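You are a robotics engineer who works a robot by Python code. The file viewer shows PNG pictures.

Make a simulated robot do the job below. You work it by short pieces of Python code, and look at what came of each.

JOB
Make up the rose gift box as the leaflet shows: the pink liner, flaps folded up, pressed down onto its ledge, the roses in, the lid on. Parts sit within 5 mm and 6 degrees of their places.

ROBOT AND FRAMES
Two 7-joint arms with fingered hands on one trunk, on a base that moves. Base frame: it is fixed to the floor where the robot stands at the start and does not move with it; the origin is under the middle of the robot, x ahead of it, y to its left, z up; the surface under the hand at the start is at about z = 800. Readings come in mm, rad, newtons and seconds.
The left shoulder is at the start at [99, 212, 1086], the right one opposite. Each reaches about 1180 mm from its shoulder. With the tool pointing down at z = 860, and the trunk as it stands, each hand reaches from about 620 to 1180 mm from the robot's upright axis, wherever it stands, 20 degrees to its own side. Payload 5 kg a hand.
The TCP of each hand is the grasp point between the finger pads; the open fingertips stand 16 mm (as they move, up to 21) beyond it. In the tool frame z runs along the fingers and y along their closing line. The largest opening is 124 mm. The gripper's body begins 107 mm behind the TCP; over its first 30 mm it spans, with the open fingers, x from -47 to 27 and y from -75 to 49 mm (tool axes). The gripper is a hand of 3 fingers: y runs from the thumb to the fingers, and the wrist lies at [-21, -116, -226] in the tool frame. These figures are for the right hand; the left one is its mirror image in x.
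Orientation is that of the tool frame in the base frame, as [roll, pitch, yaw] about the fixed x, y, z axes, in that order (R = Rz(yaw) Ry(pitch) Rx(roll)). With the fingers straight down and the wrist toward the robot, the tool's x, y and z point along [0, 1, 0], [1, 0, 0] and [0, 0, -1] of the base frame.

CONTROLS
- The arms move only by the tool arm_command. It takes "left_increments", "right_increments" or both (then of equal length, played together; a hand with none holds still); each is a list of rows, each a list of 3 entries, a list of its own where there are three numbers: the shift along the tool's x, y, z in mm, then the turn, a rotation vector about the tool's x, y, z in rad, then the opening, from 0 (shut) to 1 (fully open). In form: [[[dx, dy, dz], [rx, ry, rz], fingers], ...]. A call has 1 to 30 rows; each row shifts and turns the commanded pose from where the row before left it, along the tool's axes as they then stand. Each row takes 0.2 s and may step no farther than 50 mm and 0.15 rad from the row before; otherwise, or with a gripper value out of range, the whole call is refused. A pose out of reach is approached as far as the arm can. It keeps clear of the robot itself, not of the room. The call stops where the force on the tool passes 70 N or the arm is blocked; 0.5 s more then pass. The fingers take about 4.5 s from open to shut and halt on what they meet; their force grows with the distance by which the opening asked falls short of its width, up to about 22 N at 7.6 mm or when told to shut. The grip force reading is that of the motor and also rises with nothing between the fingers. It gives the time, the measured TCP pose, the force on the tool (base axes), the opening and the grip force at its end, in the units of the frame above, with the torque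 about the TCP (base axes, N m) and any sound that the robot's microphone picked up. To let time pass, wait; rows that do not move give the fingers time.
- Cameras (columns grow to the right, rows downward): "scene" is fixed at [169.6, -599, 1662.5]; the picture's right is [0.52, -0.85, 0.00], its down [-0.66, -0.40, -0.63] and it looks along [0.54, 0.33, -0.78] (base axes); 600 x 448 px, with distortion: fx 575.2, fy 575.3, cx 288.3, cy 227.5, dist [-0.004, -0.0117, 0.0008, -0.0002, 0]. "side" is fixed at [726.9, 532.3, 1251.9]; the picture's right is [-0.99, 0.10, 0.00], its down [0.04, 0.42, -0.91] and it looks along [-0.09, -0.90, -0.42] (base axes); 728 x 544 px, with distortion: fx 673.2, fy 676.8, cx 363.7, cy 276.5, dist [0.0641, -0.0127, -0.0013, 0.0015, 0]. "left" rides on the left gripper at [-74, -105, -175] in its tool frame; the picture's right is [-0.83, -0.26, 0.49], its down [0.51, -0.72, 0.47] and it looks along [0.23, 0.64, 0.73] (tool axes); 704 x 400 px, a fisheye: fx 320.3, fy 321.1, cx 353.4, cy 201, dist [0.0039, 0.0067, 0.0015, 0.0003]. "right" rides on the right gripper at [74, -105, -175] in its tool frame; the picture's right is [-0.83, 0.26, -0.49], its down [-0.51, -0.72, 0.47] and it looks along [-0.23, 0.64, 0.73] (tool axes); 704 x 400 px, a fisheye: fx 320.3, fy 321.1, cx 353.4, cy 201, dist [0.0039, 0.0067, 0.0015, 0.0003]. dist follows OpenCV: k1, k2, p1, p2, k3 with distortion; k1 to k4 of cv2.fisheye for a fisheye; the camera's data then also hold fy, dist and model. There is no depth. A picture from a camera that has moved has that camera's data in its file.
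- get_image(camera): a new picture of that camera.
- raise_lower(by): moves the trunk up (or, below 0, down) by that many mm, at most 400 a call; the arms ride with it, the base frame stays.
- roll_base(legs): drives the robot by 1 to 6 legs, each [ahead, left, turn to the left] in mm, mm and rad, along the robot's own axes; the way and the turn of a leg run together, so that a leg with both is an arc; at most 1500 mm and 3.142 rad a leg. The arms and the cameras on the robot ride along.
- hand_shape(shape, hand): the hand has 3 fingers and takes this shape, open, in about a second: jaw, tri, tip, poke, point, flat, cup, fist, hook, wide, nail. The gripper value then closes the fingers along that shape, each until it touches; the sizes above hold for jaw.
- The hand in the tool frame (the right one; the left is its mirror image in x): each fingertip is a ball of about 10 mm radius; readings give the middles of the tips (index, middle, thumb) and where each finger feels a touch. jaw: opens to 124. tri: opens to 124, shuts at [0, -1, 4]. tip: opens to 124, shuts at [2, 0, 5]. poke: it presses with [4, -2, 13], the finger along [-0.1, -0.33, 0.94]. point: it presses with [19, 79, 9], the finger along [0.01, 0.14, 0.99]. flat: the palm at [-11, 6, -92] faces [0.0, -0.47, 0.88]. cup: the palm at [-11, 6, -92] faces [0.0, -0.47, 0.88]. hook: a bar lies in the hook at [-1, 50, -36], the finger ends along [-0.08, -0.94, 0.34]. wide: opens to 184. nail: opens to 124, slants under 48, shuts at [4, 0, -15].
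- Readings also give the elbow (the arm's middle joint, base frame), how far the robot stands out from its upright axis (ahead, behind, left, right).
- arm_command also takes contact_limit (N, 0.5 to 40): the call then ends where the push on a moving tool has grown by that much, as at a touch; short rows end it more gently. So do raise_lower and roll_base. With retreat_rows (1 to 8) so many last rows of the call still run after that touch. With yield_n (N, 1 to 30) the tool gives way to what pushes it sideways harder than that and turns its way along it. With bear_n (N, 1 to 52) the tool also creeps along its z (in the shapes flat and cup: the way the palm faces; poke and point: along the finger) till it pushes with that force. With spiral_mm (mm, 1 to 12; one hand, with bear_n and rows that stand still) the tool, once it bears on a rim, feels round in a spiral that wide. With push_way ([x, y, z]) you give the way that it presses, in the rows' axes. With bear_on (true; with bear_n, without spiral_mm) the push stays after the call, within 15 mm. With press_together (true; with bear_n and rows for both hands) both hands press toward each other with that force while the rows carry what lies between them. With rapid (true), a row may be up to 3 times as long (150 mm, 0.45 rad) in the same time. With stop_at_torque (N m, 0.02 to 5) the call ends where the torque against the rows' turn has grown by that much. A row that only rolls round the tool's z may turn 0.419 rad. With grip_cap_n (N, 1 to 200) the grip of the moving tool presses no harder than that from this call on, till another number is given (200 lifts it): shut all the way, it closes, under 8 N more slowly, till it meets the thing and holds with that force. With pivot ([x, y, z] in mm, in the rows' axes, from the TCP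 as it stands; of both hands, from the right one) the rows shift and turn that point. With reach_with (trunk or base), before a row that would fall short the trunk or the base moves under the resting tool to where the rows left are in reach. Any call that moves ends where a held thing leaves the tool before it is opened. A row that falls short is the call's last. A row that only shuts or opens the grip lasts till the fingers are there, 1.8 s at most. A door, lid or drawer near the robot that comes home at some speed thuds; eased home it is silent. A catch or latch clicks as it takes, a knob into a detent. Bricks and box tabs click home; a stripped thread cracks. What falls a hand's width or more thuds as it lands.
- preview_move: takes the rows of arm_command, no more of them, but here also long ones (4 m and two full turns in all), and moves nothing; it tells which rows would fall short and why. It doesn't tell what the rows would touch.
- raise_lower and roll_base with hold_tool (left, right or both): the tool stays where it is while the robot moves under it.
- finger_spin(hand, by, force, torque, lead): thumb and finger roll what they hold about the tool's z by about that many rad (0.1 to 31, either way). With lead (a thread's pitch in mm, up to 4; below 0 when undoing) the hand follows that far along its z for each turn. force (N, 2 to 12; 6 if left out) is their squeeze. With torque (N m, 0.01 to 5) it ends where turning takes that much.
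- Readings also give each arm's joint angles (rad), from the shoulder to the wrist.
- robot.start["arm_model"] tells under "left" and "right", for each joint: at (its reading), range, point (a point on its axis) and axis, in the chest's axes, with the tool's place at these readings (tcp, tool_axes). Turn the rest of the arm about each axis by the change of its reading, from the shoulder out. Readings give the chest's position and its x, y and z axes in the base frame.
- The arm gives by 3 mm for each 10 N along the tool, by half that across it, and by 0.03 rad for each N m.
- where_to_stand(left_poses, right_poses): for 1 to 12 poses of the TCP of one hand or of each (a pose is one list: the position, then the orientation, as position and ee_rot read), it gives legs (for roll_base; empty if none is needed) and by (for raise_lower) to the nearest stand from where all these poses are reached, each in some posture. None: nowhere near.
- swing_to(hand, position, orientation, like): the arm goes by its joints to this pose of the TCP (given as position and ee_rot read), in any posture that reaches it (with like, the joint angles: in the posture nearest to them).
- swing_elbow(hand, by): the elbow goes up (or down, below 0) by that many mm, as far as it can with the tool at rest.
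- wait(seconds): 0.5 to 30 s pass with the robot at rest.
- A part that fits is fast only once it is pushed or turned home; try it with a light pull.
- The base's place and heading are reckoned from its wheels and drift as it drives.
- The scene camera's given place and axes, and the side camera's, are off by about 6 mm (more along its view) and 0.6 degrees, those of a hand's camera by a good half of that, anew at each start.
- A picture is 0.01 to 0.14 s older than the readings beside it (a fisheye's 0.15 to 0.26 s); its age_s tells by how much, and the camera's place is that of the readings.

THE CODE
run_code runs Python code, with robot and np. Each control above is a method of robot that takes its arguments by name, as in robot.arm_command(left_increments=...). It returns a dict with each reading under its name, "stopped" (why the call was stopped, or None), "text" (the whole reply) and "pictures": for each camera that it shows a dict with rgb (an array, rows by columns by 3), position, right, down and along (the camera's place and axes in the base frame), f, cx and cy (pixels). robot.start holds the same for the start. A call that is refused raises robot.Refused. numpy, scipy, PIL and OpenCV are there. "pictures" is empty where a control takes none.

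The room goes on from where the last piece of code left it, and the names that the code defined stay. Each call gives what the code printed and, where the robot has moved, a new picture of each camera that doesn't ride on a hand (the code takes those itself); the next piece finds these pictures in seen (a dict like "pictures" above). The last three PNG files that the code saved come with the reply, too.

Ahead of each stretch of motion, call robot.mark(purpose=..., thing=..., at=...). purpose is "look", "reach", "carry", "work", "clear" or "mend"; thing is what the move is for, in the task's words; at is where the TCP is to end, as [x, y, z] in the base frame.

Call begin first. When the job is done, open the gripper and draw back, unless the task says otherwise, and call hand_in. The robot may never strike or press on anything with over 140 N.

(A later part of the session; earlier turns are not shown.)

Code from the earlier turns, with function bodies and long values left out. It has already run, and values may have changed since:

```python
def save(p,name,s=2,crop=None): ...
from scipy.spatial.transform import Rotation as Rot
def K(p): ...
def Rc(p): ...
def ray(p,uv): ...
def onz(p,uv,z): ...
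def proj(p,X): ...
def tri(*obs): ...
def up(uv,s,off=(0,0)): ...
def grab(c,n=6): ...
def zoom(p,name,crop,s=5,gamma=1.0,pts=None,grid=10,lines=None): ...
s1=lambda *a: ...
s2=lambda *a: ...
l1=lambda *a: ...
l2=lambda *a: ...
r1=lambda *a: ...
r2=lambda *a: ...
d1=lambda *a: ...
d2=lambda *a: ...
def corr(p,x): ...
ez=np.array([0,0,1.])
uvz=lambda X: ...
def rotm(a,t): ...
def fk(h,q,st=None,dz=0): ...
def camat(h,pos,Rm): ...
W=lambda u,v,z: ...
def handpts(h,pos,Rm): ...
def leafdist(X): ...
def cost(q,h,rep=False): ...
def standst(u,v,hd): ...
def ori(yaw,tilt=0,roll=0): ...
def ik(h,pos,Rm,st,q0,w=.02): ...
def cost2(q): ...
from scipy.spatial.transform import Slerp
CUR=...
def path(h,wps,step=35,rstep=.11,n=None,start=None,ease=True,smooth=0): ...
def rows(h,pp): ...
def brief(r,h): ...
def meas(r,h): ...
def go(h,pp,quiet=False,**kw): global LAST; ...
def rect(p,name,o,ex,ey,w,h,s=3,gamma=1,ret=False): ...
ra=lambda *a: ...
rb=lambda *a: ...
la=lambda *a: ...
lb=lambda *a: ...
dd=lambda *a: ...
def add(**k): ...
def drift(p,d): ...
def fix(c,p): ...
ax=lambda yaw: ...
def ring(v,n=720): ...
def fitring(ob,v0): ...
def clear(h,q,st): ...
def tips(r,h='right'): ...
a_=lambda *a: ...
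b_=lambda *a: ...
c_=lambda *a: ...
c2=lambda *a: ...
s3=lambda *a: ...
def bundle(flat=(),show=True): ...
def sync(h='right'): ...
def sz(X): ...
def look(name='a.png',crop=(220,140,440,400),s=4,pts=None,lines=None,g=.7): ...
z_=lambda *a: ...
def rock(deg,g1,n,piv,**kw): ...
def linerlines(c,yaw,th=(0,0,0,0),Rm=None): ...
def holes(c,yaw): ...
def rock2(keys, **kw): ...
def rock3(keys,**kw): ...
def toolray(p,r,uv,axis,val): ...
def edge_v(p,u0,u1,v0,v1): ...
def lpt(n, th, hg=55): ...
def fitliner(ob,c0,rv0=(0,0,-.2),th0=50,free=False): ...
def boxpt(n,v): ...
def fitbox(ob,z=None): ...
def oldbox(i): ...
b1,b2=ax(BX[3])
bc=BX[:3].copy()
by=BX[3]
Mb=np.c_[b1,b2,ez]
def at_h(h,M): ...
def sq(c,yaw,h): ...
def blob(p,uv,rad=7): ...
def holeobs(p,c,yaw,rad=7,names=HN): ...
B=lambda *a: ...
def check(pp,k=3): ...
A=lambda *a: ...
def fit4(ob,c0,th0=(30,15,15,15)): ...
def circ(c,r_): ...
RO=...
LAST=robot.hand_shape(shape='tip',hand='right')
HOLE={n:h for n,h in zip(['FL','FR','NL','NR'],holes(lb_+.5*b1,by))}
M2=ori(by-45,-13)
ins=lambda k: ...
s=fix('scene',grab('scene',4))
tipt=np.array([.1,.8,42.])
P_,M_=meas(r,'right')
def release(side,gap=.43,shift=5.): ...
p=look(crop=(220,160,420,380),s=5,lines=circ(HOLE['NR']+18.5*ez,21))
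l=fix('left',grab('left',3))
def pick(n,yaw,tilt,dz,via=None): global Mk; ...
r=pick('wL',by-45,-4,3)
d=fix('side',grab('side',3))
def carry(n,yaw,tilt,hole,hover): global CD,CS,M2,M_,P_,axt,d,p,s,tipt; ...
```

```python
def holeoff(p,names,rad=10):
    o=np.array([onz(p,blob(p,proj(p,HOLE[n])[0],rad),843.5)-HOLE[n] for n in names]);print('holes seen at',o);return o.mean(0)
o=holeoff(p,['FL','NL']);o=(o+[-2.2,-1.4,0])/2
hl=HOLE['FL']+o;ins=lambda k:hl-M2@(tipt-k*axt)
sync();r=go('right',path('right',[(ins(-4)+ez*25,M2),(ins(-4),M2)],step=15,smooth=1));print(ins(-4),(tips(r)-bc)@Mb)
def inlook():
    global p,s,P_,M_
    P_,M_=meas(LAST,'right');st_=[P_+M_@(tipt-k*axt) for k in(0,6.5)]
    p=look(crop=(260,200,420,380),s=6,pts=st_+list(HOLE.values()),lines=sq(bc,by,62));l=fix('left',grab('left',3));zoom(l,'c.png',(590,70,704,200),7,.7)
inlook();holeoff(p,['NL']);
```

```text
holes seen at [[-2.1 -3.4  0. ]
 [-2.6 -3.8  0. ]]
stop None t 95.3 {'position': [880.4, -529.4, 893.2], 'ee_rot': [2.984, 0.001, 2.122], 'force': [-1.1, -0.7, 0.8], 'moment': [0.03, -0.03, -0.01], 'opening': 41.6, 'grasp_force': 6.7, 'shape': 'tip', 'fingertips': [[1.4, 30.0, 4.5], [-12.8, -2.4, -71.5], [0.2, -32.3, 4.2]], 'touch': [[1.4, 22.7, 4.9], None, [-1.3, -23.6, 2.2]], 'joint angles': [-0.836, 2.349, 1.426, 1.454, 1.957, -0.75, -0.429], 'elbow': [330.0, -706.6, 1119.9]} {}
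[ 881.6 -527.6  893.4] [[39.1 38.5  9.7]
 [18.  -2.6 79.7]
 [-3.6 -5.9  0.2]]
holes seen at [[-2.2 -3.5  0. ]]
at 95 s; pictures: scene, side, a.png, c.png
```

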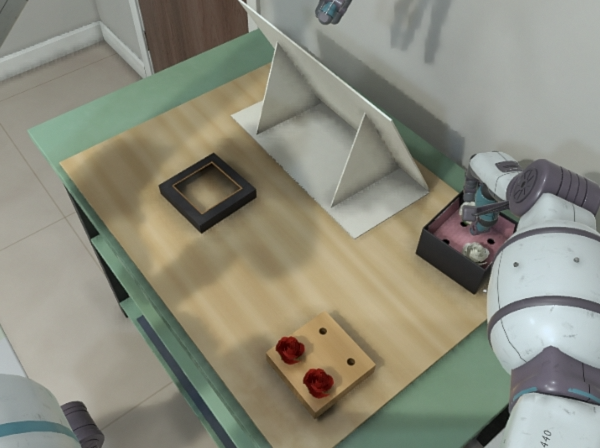

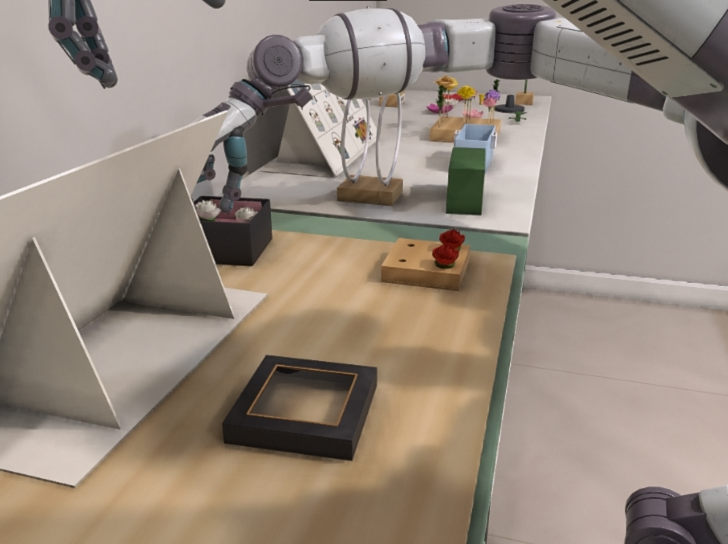

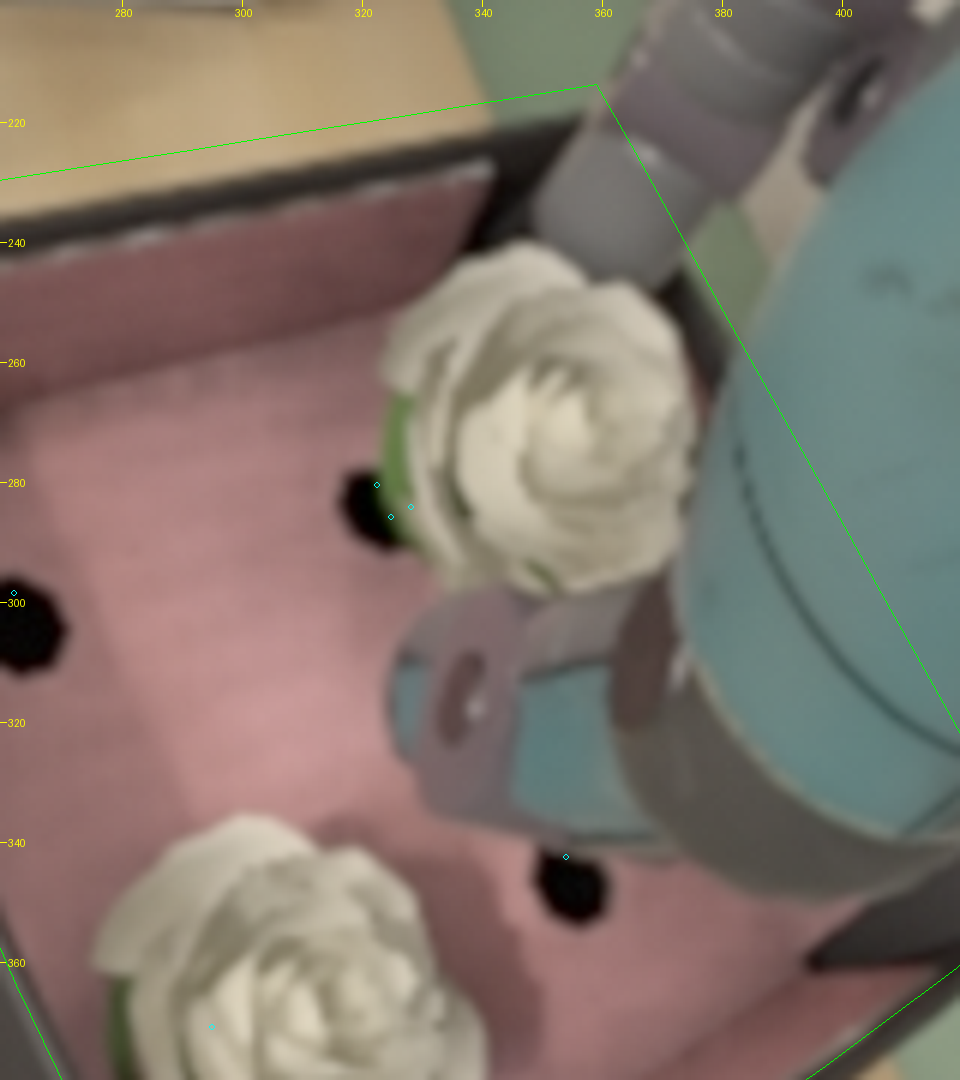

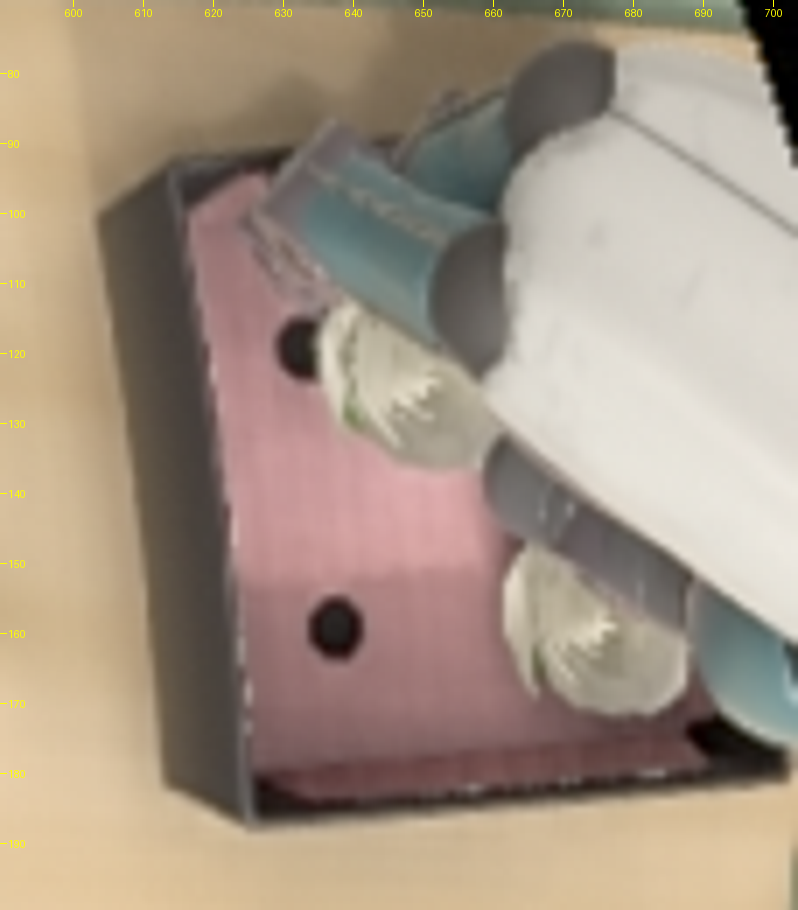

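```python
hl=HOLE['FL']+[-2.1,-2.9,0]
sync();r=go('right',path('right',[(ins(-2.5),M2),(ins(11),M2)],step=2.5,ease=False),contact_limit=3);print(ins(11),(tips(r)-bc)@Mb)
inlook()
```

```text
stop None t 97.2 {'position': [884.8, -527.0, 878.3], 'ee_rot': [2.984, 0.001, 2.124], 'force': [0.3, 0.9, 0.0], 'moment': [0.02, 0.02, -0.02], 'opening': 41.3, 'grasp_force': 7.2, 'shape': 'tip', 'fingertips': [[1.4, 30.0, 4.5], [-12.8, -2.4, -71.5], [0.2, -32.3, 4.2]], 'touch': [[1.6, 23.3, 5.4], None, [-1.3, -23.8, 1.8]], 'joint angles': [-0.852, 2.36, 1.419, 1.445, 1.953, -0.733, -0.436], 'elbow': [334.4, -702.3, 1113.4]} {}
[ 884.7 -526.3  878.8] [[ 42.8  41.9  -5.2]
 [ 21.8   0.8  64.8]
 [  0.2  -2.6 -14.7]]
at 97 s; pictures: scene, side, a.png, c.png
```

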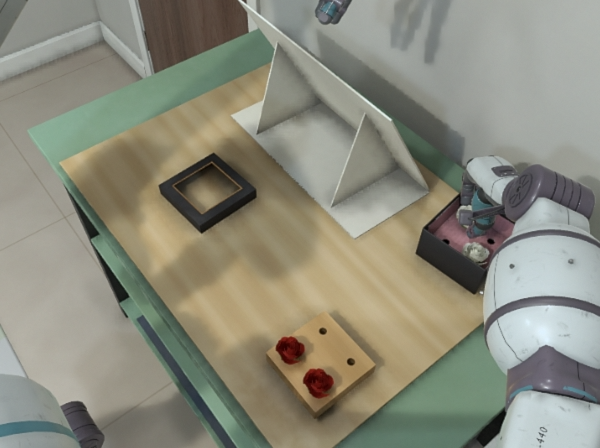

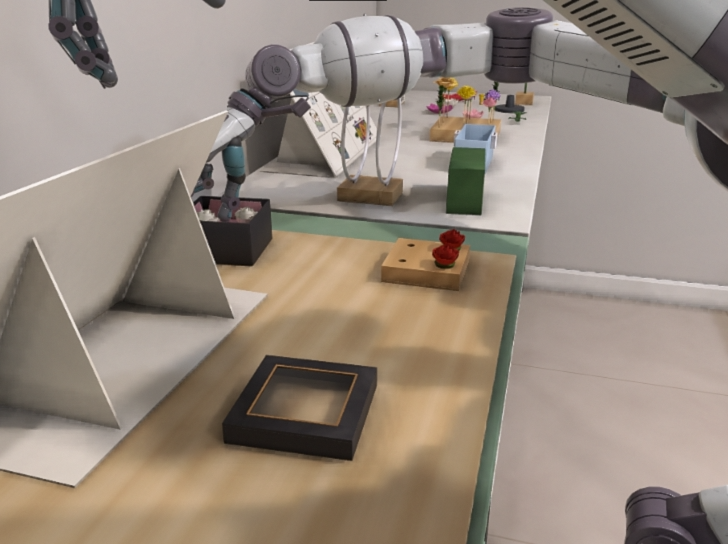

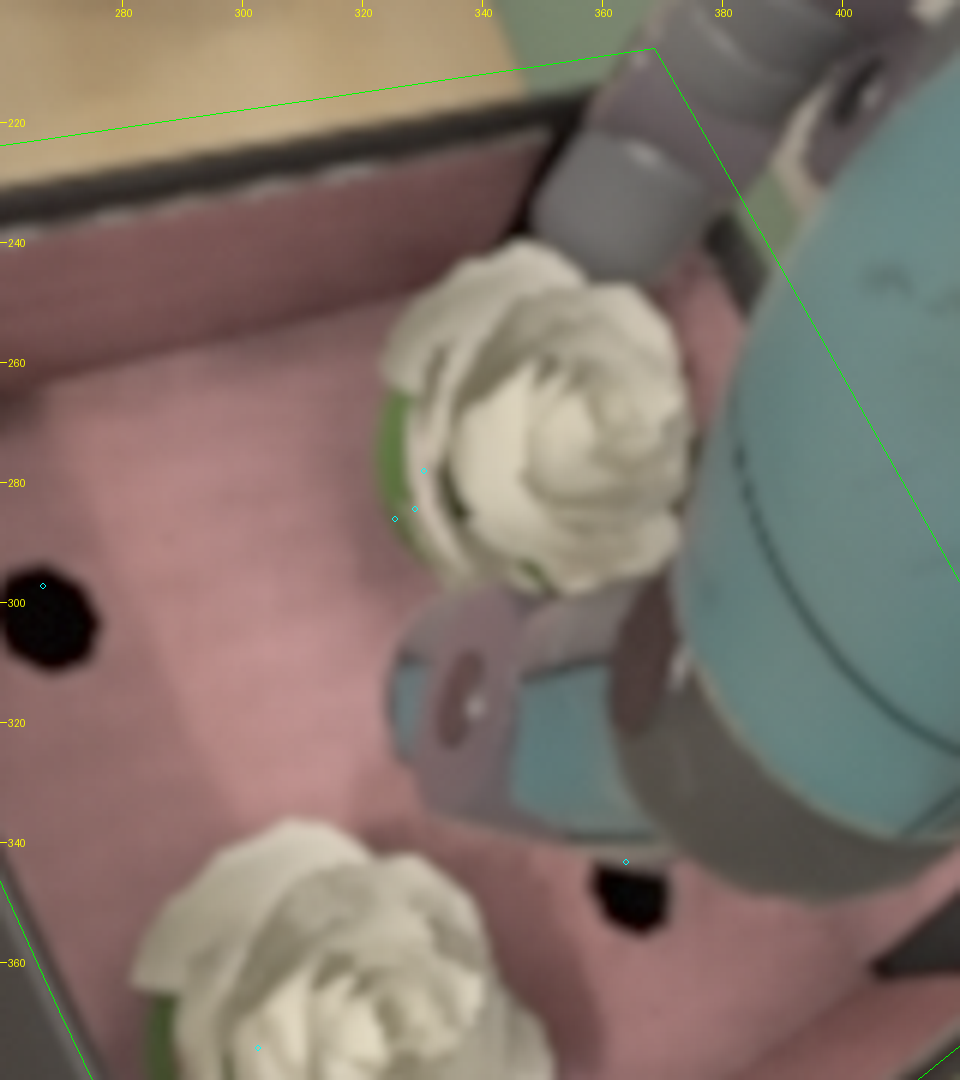

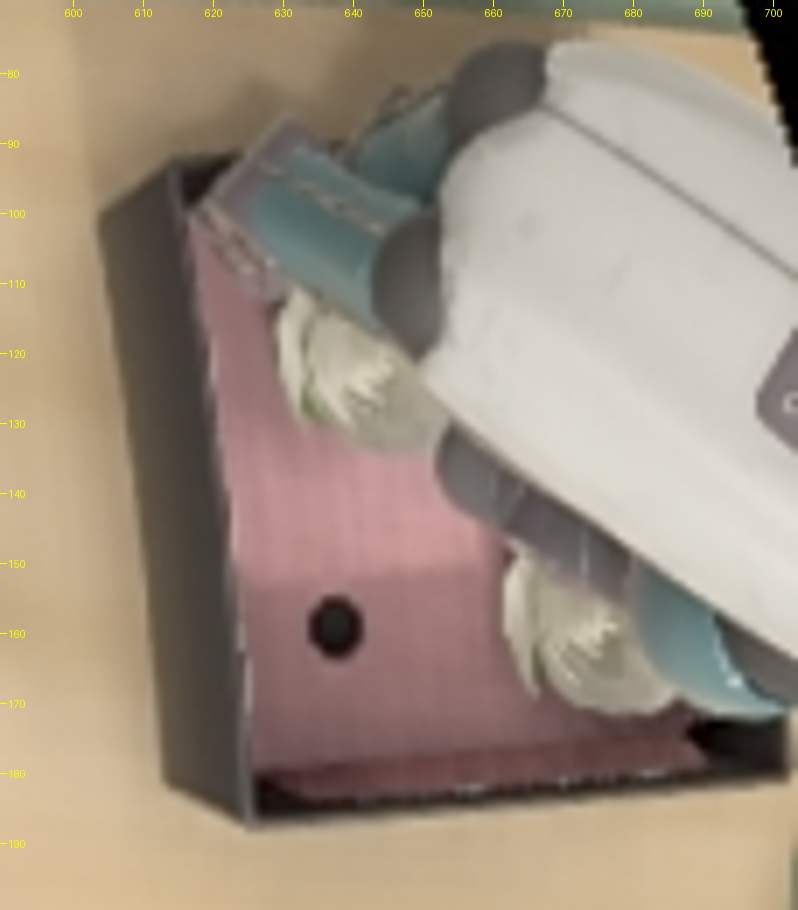

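```python
r=release(+1,gap=.405,shift=.5)
p=look(crop=(220,160,420,400),s=5,lines=circ(HOLE['NR']+18.5*ez,21)+circ(HOLE['FL']+18.5*ez,21));l=fix('left',grab('left',3));zoom(l,'c.png',(590,70,704,200),8,.7)
d=fix('side',grab('side',4));zoom(d,'b.png',(180,170,280,240),10,.7,pts=[HOLE[n]+ez*32 for n in HOLE])
```

```text
stop None t 100.0 {'position': [885.4, -524.9, 939.5], 'ee_rot': [2.984, 0.001, 2.122], 'force': [1.1, -0.2, 1.8], 'moment': [0.01, -0.02, 0.01], 'opening': 47.8, 'grasp_force': 0.1, 'shape': 'tip', 'fingertips': [[0.5, 33.4, 4.6], [-13.0, -3.9, -56.5], [-0.3, -35.9, 4.1]], 'joint angles': [-0.794, 2.363, 1.454, 1.436, 1.963, -0.81, -0.405], 'elbow': [333.6, -703.2, 1141.6]} {}
at 100 s; pictures: scene, side, a.png, c.png, b.png
```

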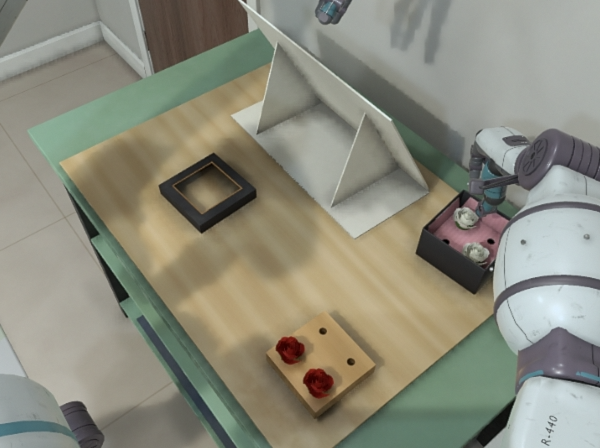

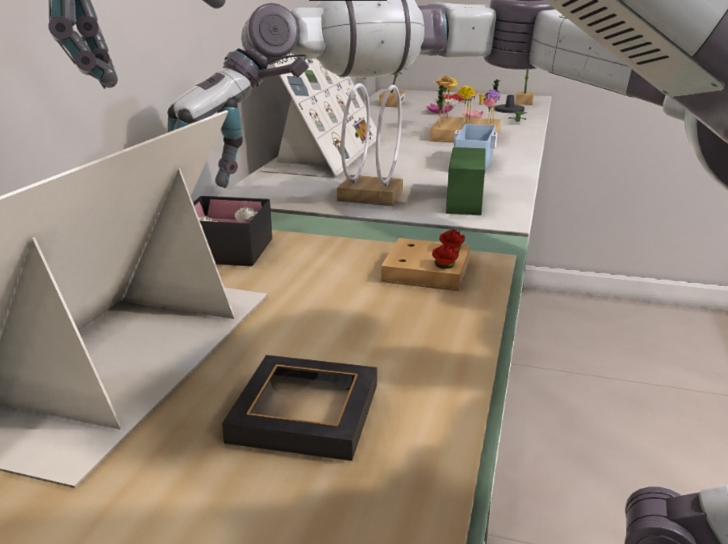

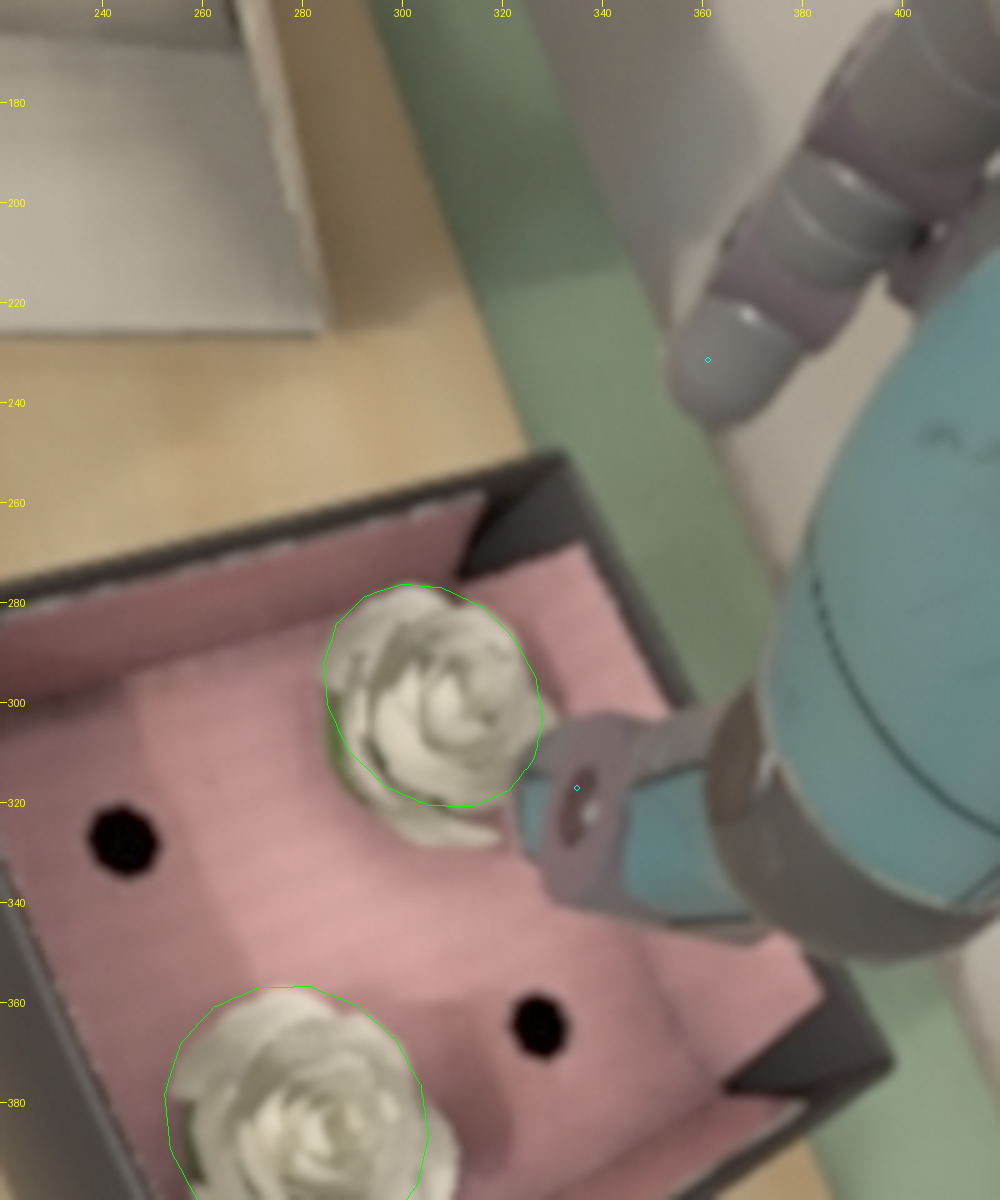

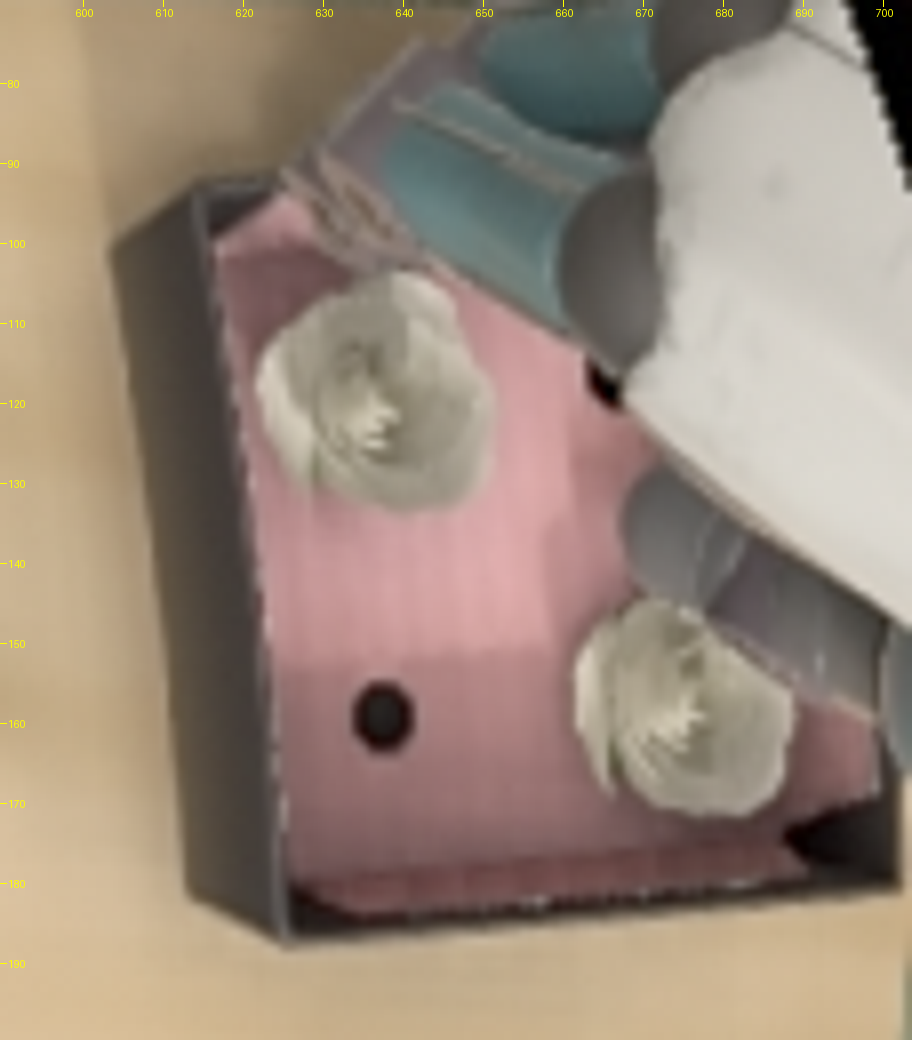

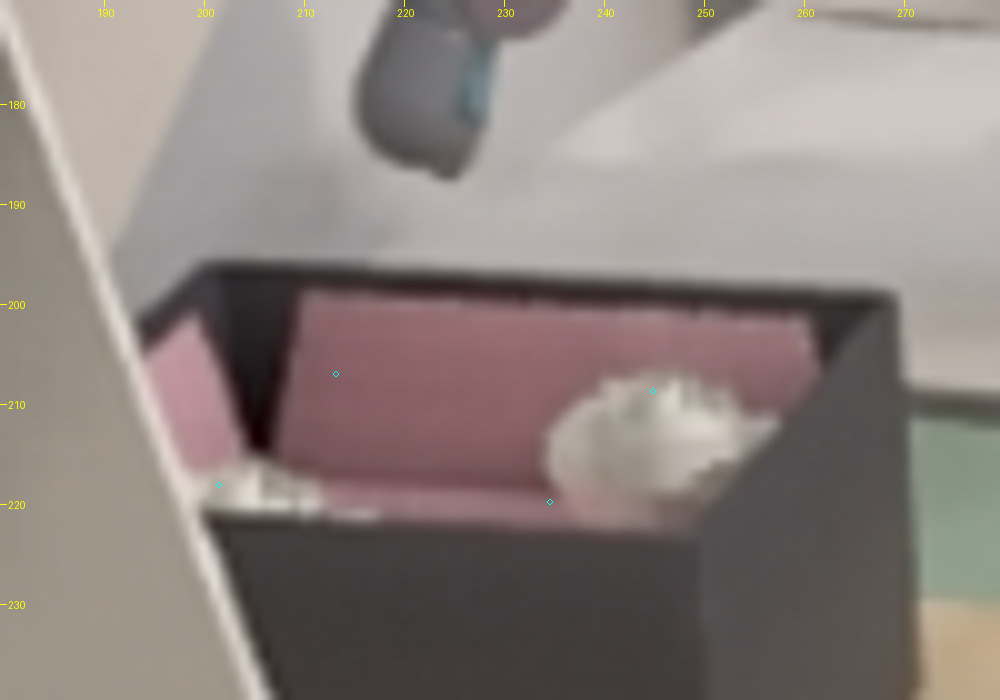

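```python
sync();p0,M0,g=CUR['right']
for n in('rL','rR'):
  for yaw in(-58,-20,15,30):
    Mk=ori(yaw,-2,15);pk=RO[n]+3*ez-Mk@np.array([.6,0,4.]);print(n,yaw,end=' ')
    check(path('right',[(pk+ez*62+(p0-pk)*[.14,.14,0],Mk,.45),(pk,Mk,.45)],step=35,rstep=.13,smooth=1))
for h,t in(('NL',-15),('FR',9)):
  for z in(35,100):
    q,e,m,el=ik('right',HOLE[h]+z*ez,ori(by-135,t,15),LAST,np.array([-.7,2.4,1.3,1.6,1.2,-1.3,1.6]),w=.003);print(h,z,round(e),np.round(q,2).tolist(),clear('right',q,LAST))
```

```text
rL -58 {'leaf': 73, 'hoop': 120, 'green': 202, 'wall': 135, 'low': 1060, 'err': -63} 16 right hand would fall short: row 13, 14, 15, 16 (row 13: joint 4 at its end (1 is at the shoulder); short by 20.0 mm and 0.087 rad; the last pose is in reach with the trunk moved by 200.0 mm; with reach_with the robot looks for a place from which the rows are in reach)
rL -20 {'leaf': 64, 'hoop': 115, 'green': 197, 'wall': 150, 'low': 1047, 'err': -40} 14 right hand would fall short: row 12, 13, 14 (row 12: joint 4 at its end (1 is at the shoulder); short by 18.0 mm and 0.0 rad; the last pose is in reach with the trunk moved by 150.0 mm; with reach_with the robot looks for a place from which the rows are in reach)
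rL 15 {'leaf': 56, 'hoop': 107, 'green': 181, 'wall': 155, 'low': 1022, 'err': 0} 14 every row is in reach
rL 30 {'leaf': 52, 'hoop': 104, 'green': 168, 'wall': 157, 'low': 1021, 'err': 0} 14 every row is in reach
rR -58 {'leaf': 83, 'hoop': 116, 'green': 182, 'wall': 135, 'low': 1064, 'err': -64} 16 right hand would fall short: row 13, 14, 15, 16 (row 13: joint 4 at its end (1 is at the shoulder); short by 21.0 mm and 0.087 rad; the last pose is in reach with the trunk moved by 200.0 mm; with reach_with the robot looks for a place from which the rows are in reach)
rR -20 {'leaf': 77, 'hoop': 109, 'green': 178, 'wall': 149, 'low': 1036, 'err': -26} 14 right hand would fall short: row 13, 14 (row 13: joint 4 at its end (1 is at the shoulder); short by 30.0 mm and 0.0 rad; the last pose is in reach with the trunk moved by 100.0 mm; with reach_with the robot looks for a place from which the rows are in reach)
rR 15 {'leaf': 69, 'hoop': 100, 'green': 155, 'wall': 154, 'low': 1011, 'err': 0} 14 every row is in reach
rR 30 {'leaf': 66, 'hoop': 98, 'green': 143, 'wall': 156, 'low': 1013, 'err': 0} 14 every row is in reach
NL 35 0 [-0.62, 2.43, 1.17, 1.7, 1.37, -1.16, 1.79] {'leaf': 47, 'hoop': 139, 'green': 223, 'wall': 110, 'low': 1052}
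NL 100 0 [-0.55, 2.43, 1.2, 1.68, 1.45, -1.23, 1.73] {'leaf': 78, 'hoop': 175, 'green': 259, 'wall': 110, 'low': 1110}
FR 35 0 [-0.67, 2.43, 1.15, 1.73, 0.86, -1.19, 1.94] {'leaf': 38, 'hoop': 120, 'green': 196, 'wall': 64, 'low': 1013}
FR 100 0 [-0.59, 2.42, 1.18, 1.72, 0.95, -1.23, 1.86] {'leaf': 54, 'hoop': 154, 'green': 237, 'wall': 64, 'low': 1071}
at 100 s; pictures: scene, side
```

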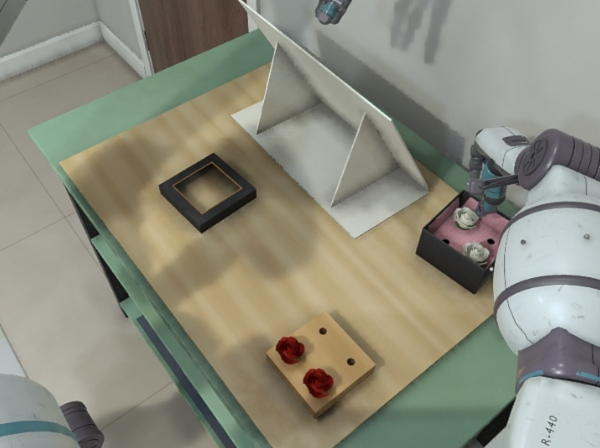

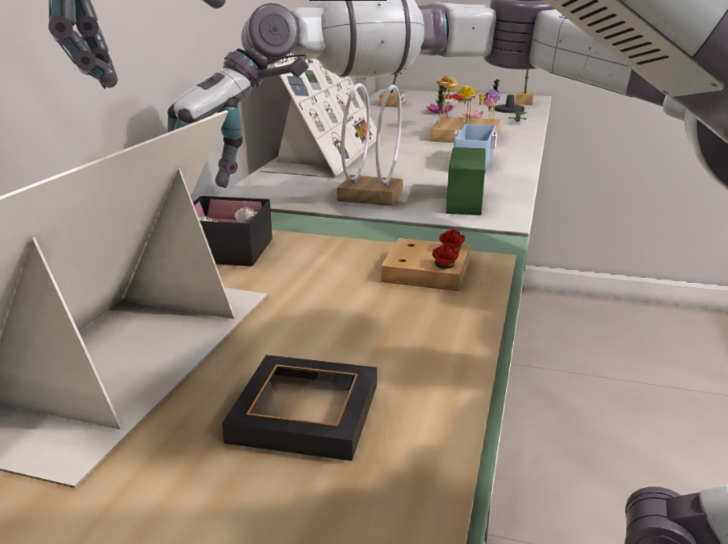

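```python
ori0=ori
def ori(yaw,tilt=0,roll=None): return ori0(yaw,tilt,ROLL if roll is None else roll)
ROLL=15
r=pick('rL',15,-2,3);look(crop=(260,180,420,380),s=5);d=fix('side',grab('side',3));zoom(d,'c.png',(385,165,515,295),7,0.8,pts=tips(r))
s=fix('scene',grab('scene',8));zoom(s,'b.png',(410,180,530,300),9,.7,lines=circ(HOLE['NR']+19.5*ez,21)+circ(HOLE['FL']+19.5*ez,21),pts=[HOLE[n]+ez*32.5 for n in('NR','FL')])
```

```text
{'leaf': 55, 'hoop': 103, 'green': 181, 'wall': 157, 'low': 1022, 'err': 0} 14 every row is in reach
stop None t 105.5 {'position': [514.6, -385.5, 860.4], 'ee_rot': [-3.099, -0.258, 1.826], 'force': [-0.4, -0.7, 0.0], 'moment': [0.02, -0.01, 0.03], 'opening': 41.7, 'grasp_force': 6.9, 'shape': 'tip', 'fingertips': [[0.9, 28.8, 4.7], [-12.0, -5.7, -62.5], [-0.5, -33.1, 2.3]], 'touch': [[0.6, 21.7, 4.5], None, [2.6, -24.2, 2.6]], 'joint angles': [-0.618, 1.82, 1.189, 2.454, 1.471, -0.822, 0.595], 'elbow': [79.1, -754.5, 1124.5]} {}
[ 513.2 -386.4  860.7] [[ 541.6 -376.   854.9]
 [ 518.6 -413.   917.9]
 [ 482.6 -394.1  859.4]]
at 105 s; pictures: scene, side, a.png, c.png, b.png
```

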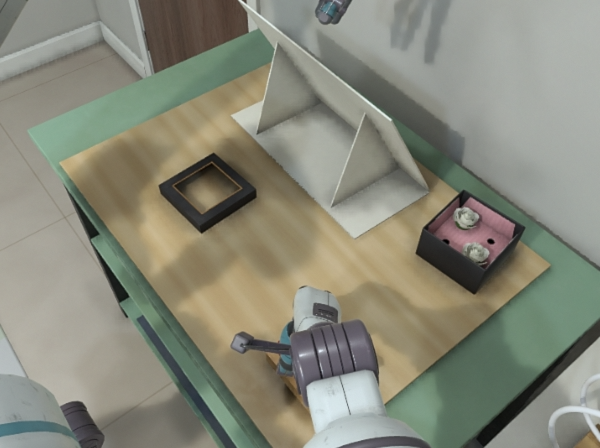

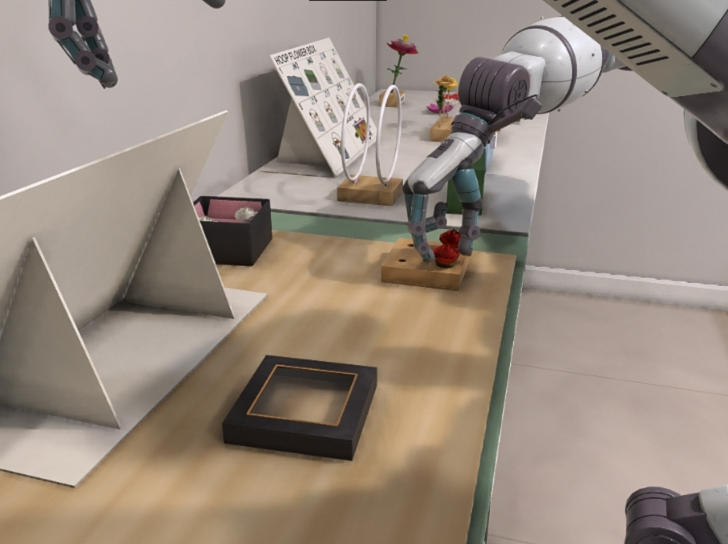

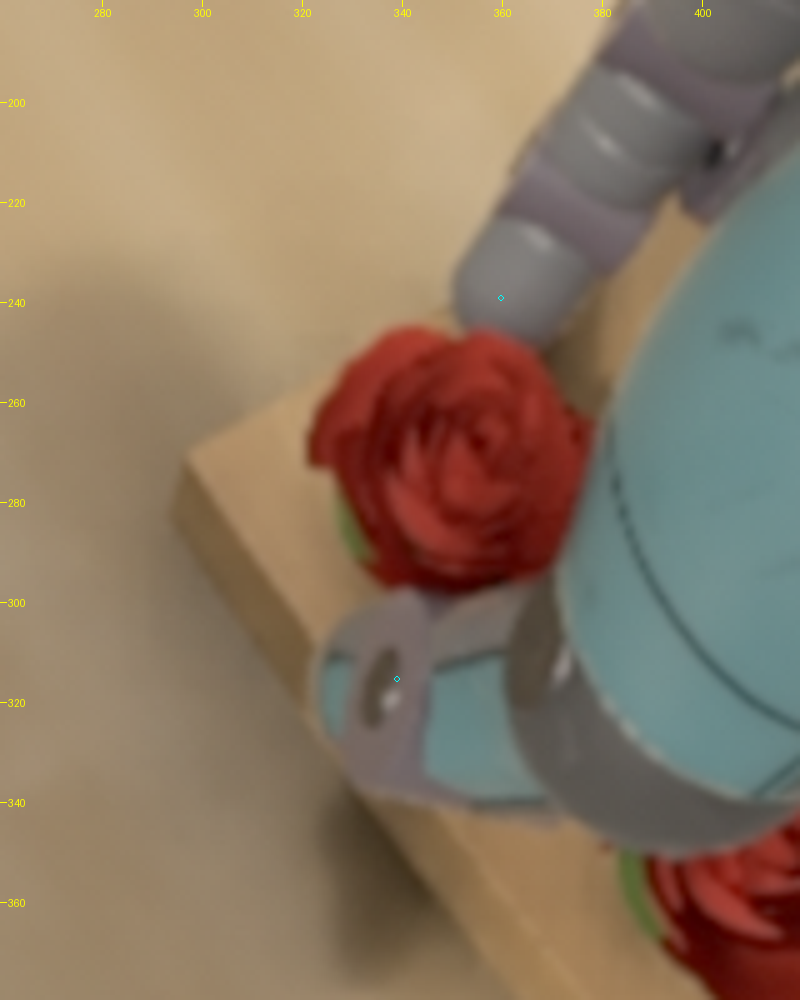

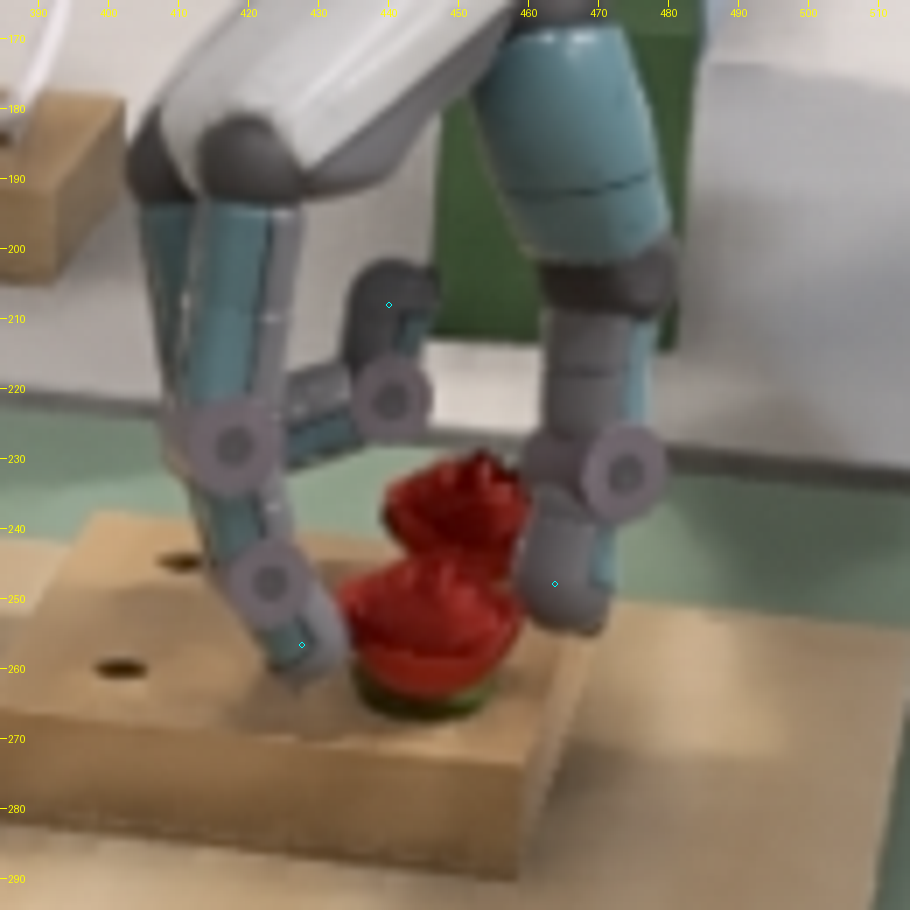

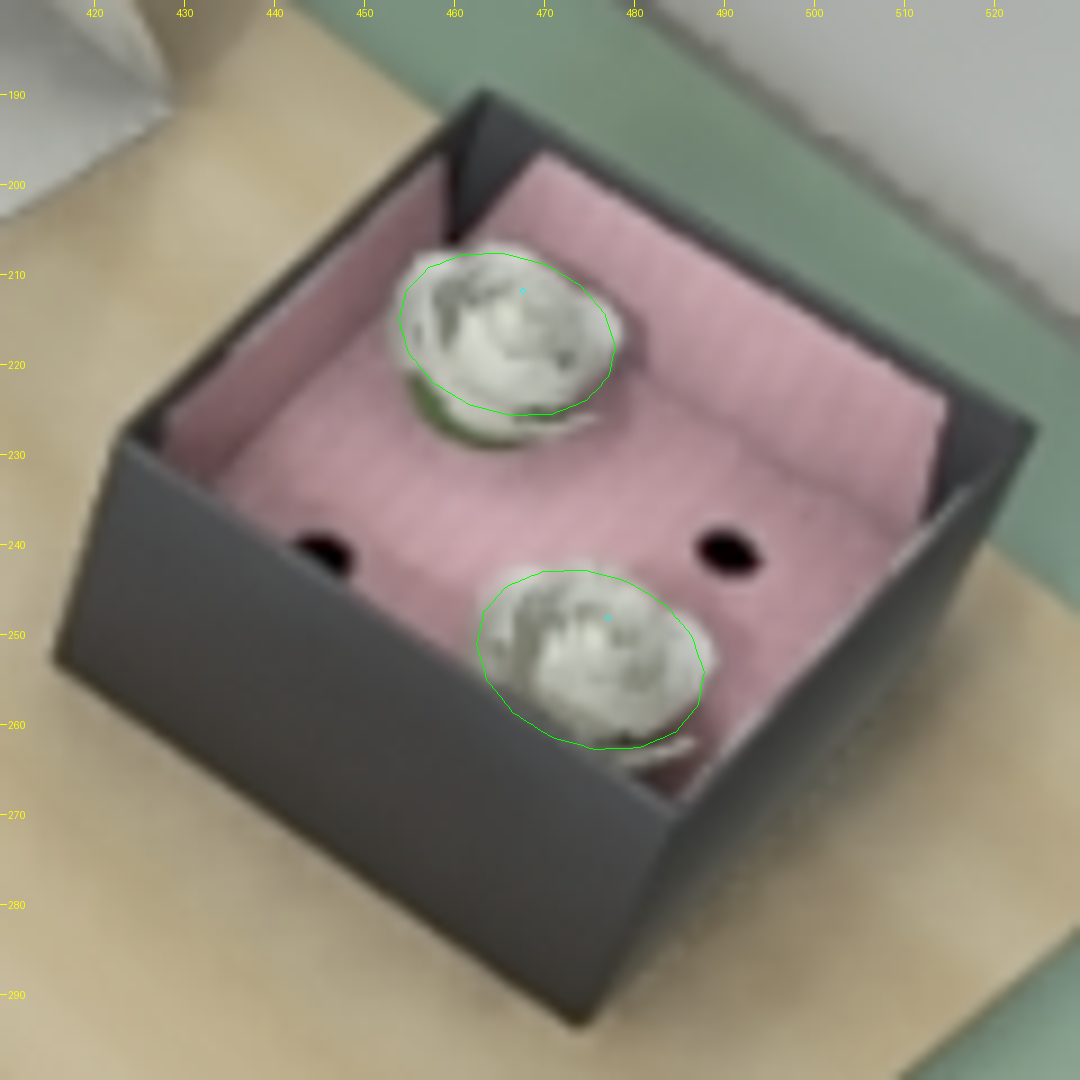

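```python
def check(pp,k=2):
    q=np.array(LAST['right_joint angles']);o=[]
    for a in pp[k-1::k]+pp[-1:]:
        q,e,m,el=ik('right',a[0],a[1],LAST,q,w=.003);c=clear('right',q,LAST);o.append(c)
    t=robot.preview_move(right_increments=rows('right',pp))['text'];m={k:min(c[k] for c in o) for k in o[0]};print(m,len(pp),t.split('\n')[0]);return 'every row' in t and min(m.values())>=30
carry('rL',by-135,-14,'NL',HOLE['NL']+ez*59+6*(b1-b2))
```

```text
[-10.7   0.2  44.7]
{'leaf': 52, 'hoop': 136, 'green': 180, 'wall': 98, 'low': 1027} 22 every row is in reach
stop None t 109.8 {'position': [847.0, -526.3, 947.5], 'ee_rot': [-2.881, -0.252, 0.485], 'force': [-0.8, 0.0, 0.3], 'moment': [0.0, 0.01, -0.01], 'opening': 41.6, 'grasp_force': 7.1, 'shape': 'tip', 'fingertips': [[0.9, 28.8, 4.7], [-12.2, -4.1, -70.7], [0.0, -32.6, 5.1]], 'touch': [[0.4, 21.9, 4.2], None, [1.9, -24.8, 2.9]], 'joint angles': [-0.571, 2.421, 1.229, 1.635, 1.438, -1.234, 1.688], 'elbow': [341.3, -682.3, 1218.6]} {}
at 110 s; pictures: scene, side, a.png, b.png, c.png
```

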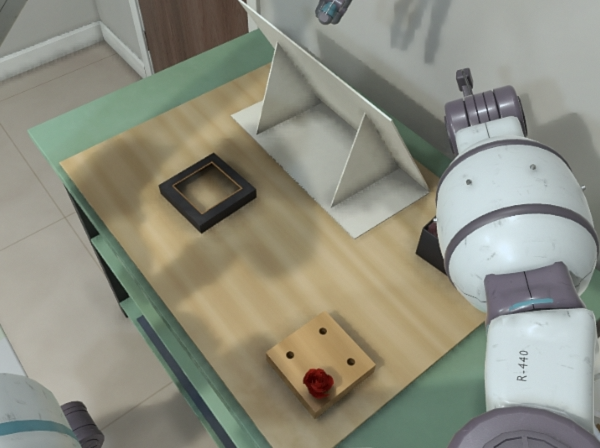

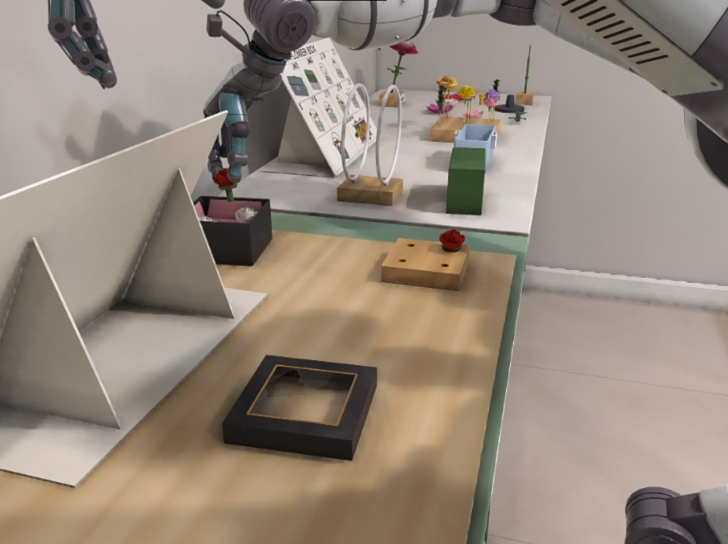

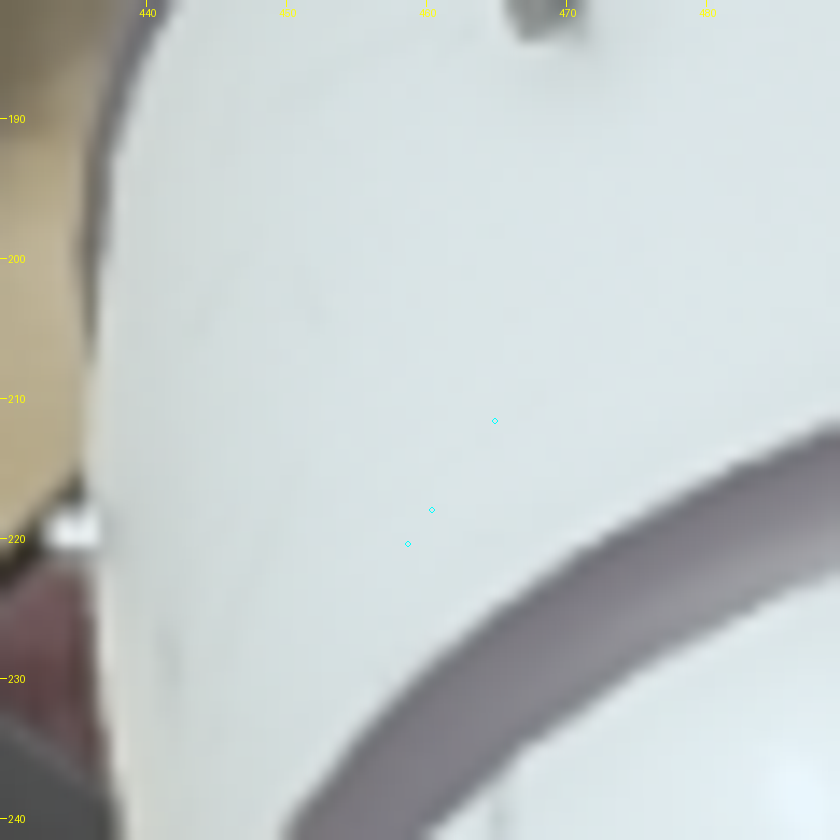

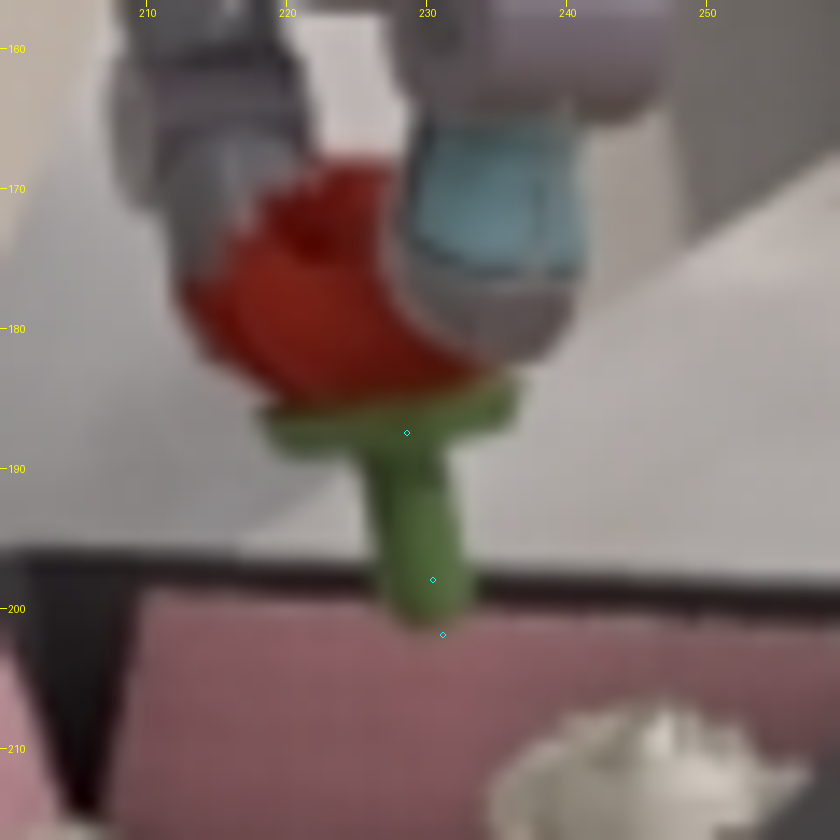

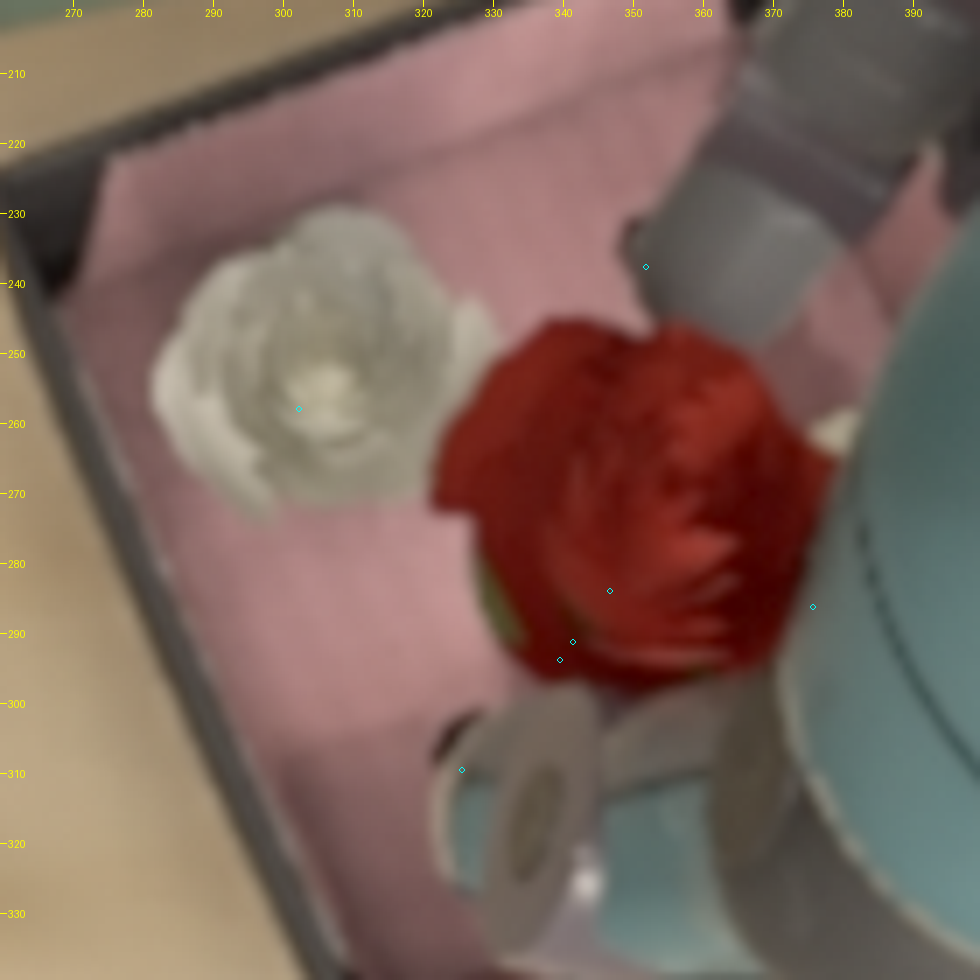

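```python
print([onz(p,uv,843.5)-HOLE[n] for n,uv in(('NL',(328,308.5)),('FR',(353.5,236)))])
rect(p,'a.png',bc+75*b1+75*b2,-b2,-b1,150,150,6,.6)
l=fix('left',grab('left',4));zoom(l,'c.png',(590,70,704,200),8,.6)
```

```text
[array([-0.6, -2.5,  0. ]), array([ 0.4, -2.5,  0. ])]
at 110 s; pictures: a.png, c.png
```

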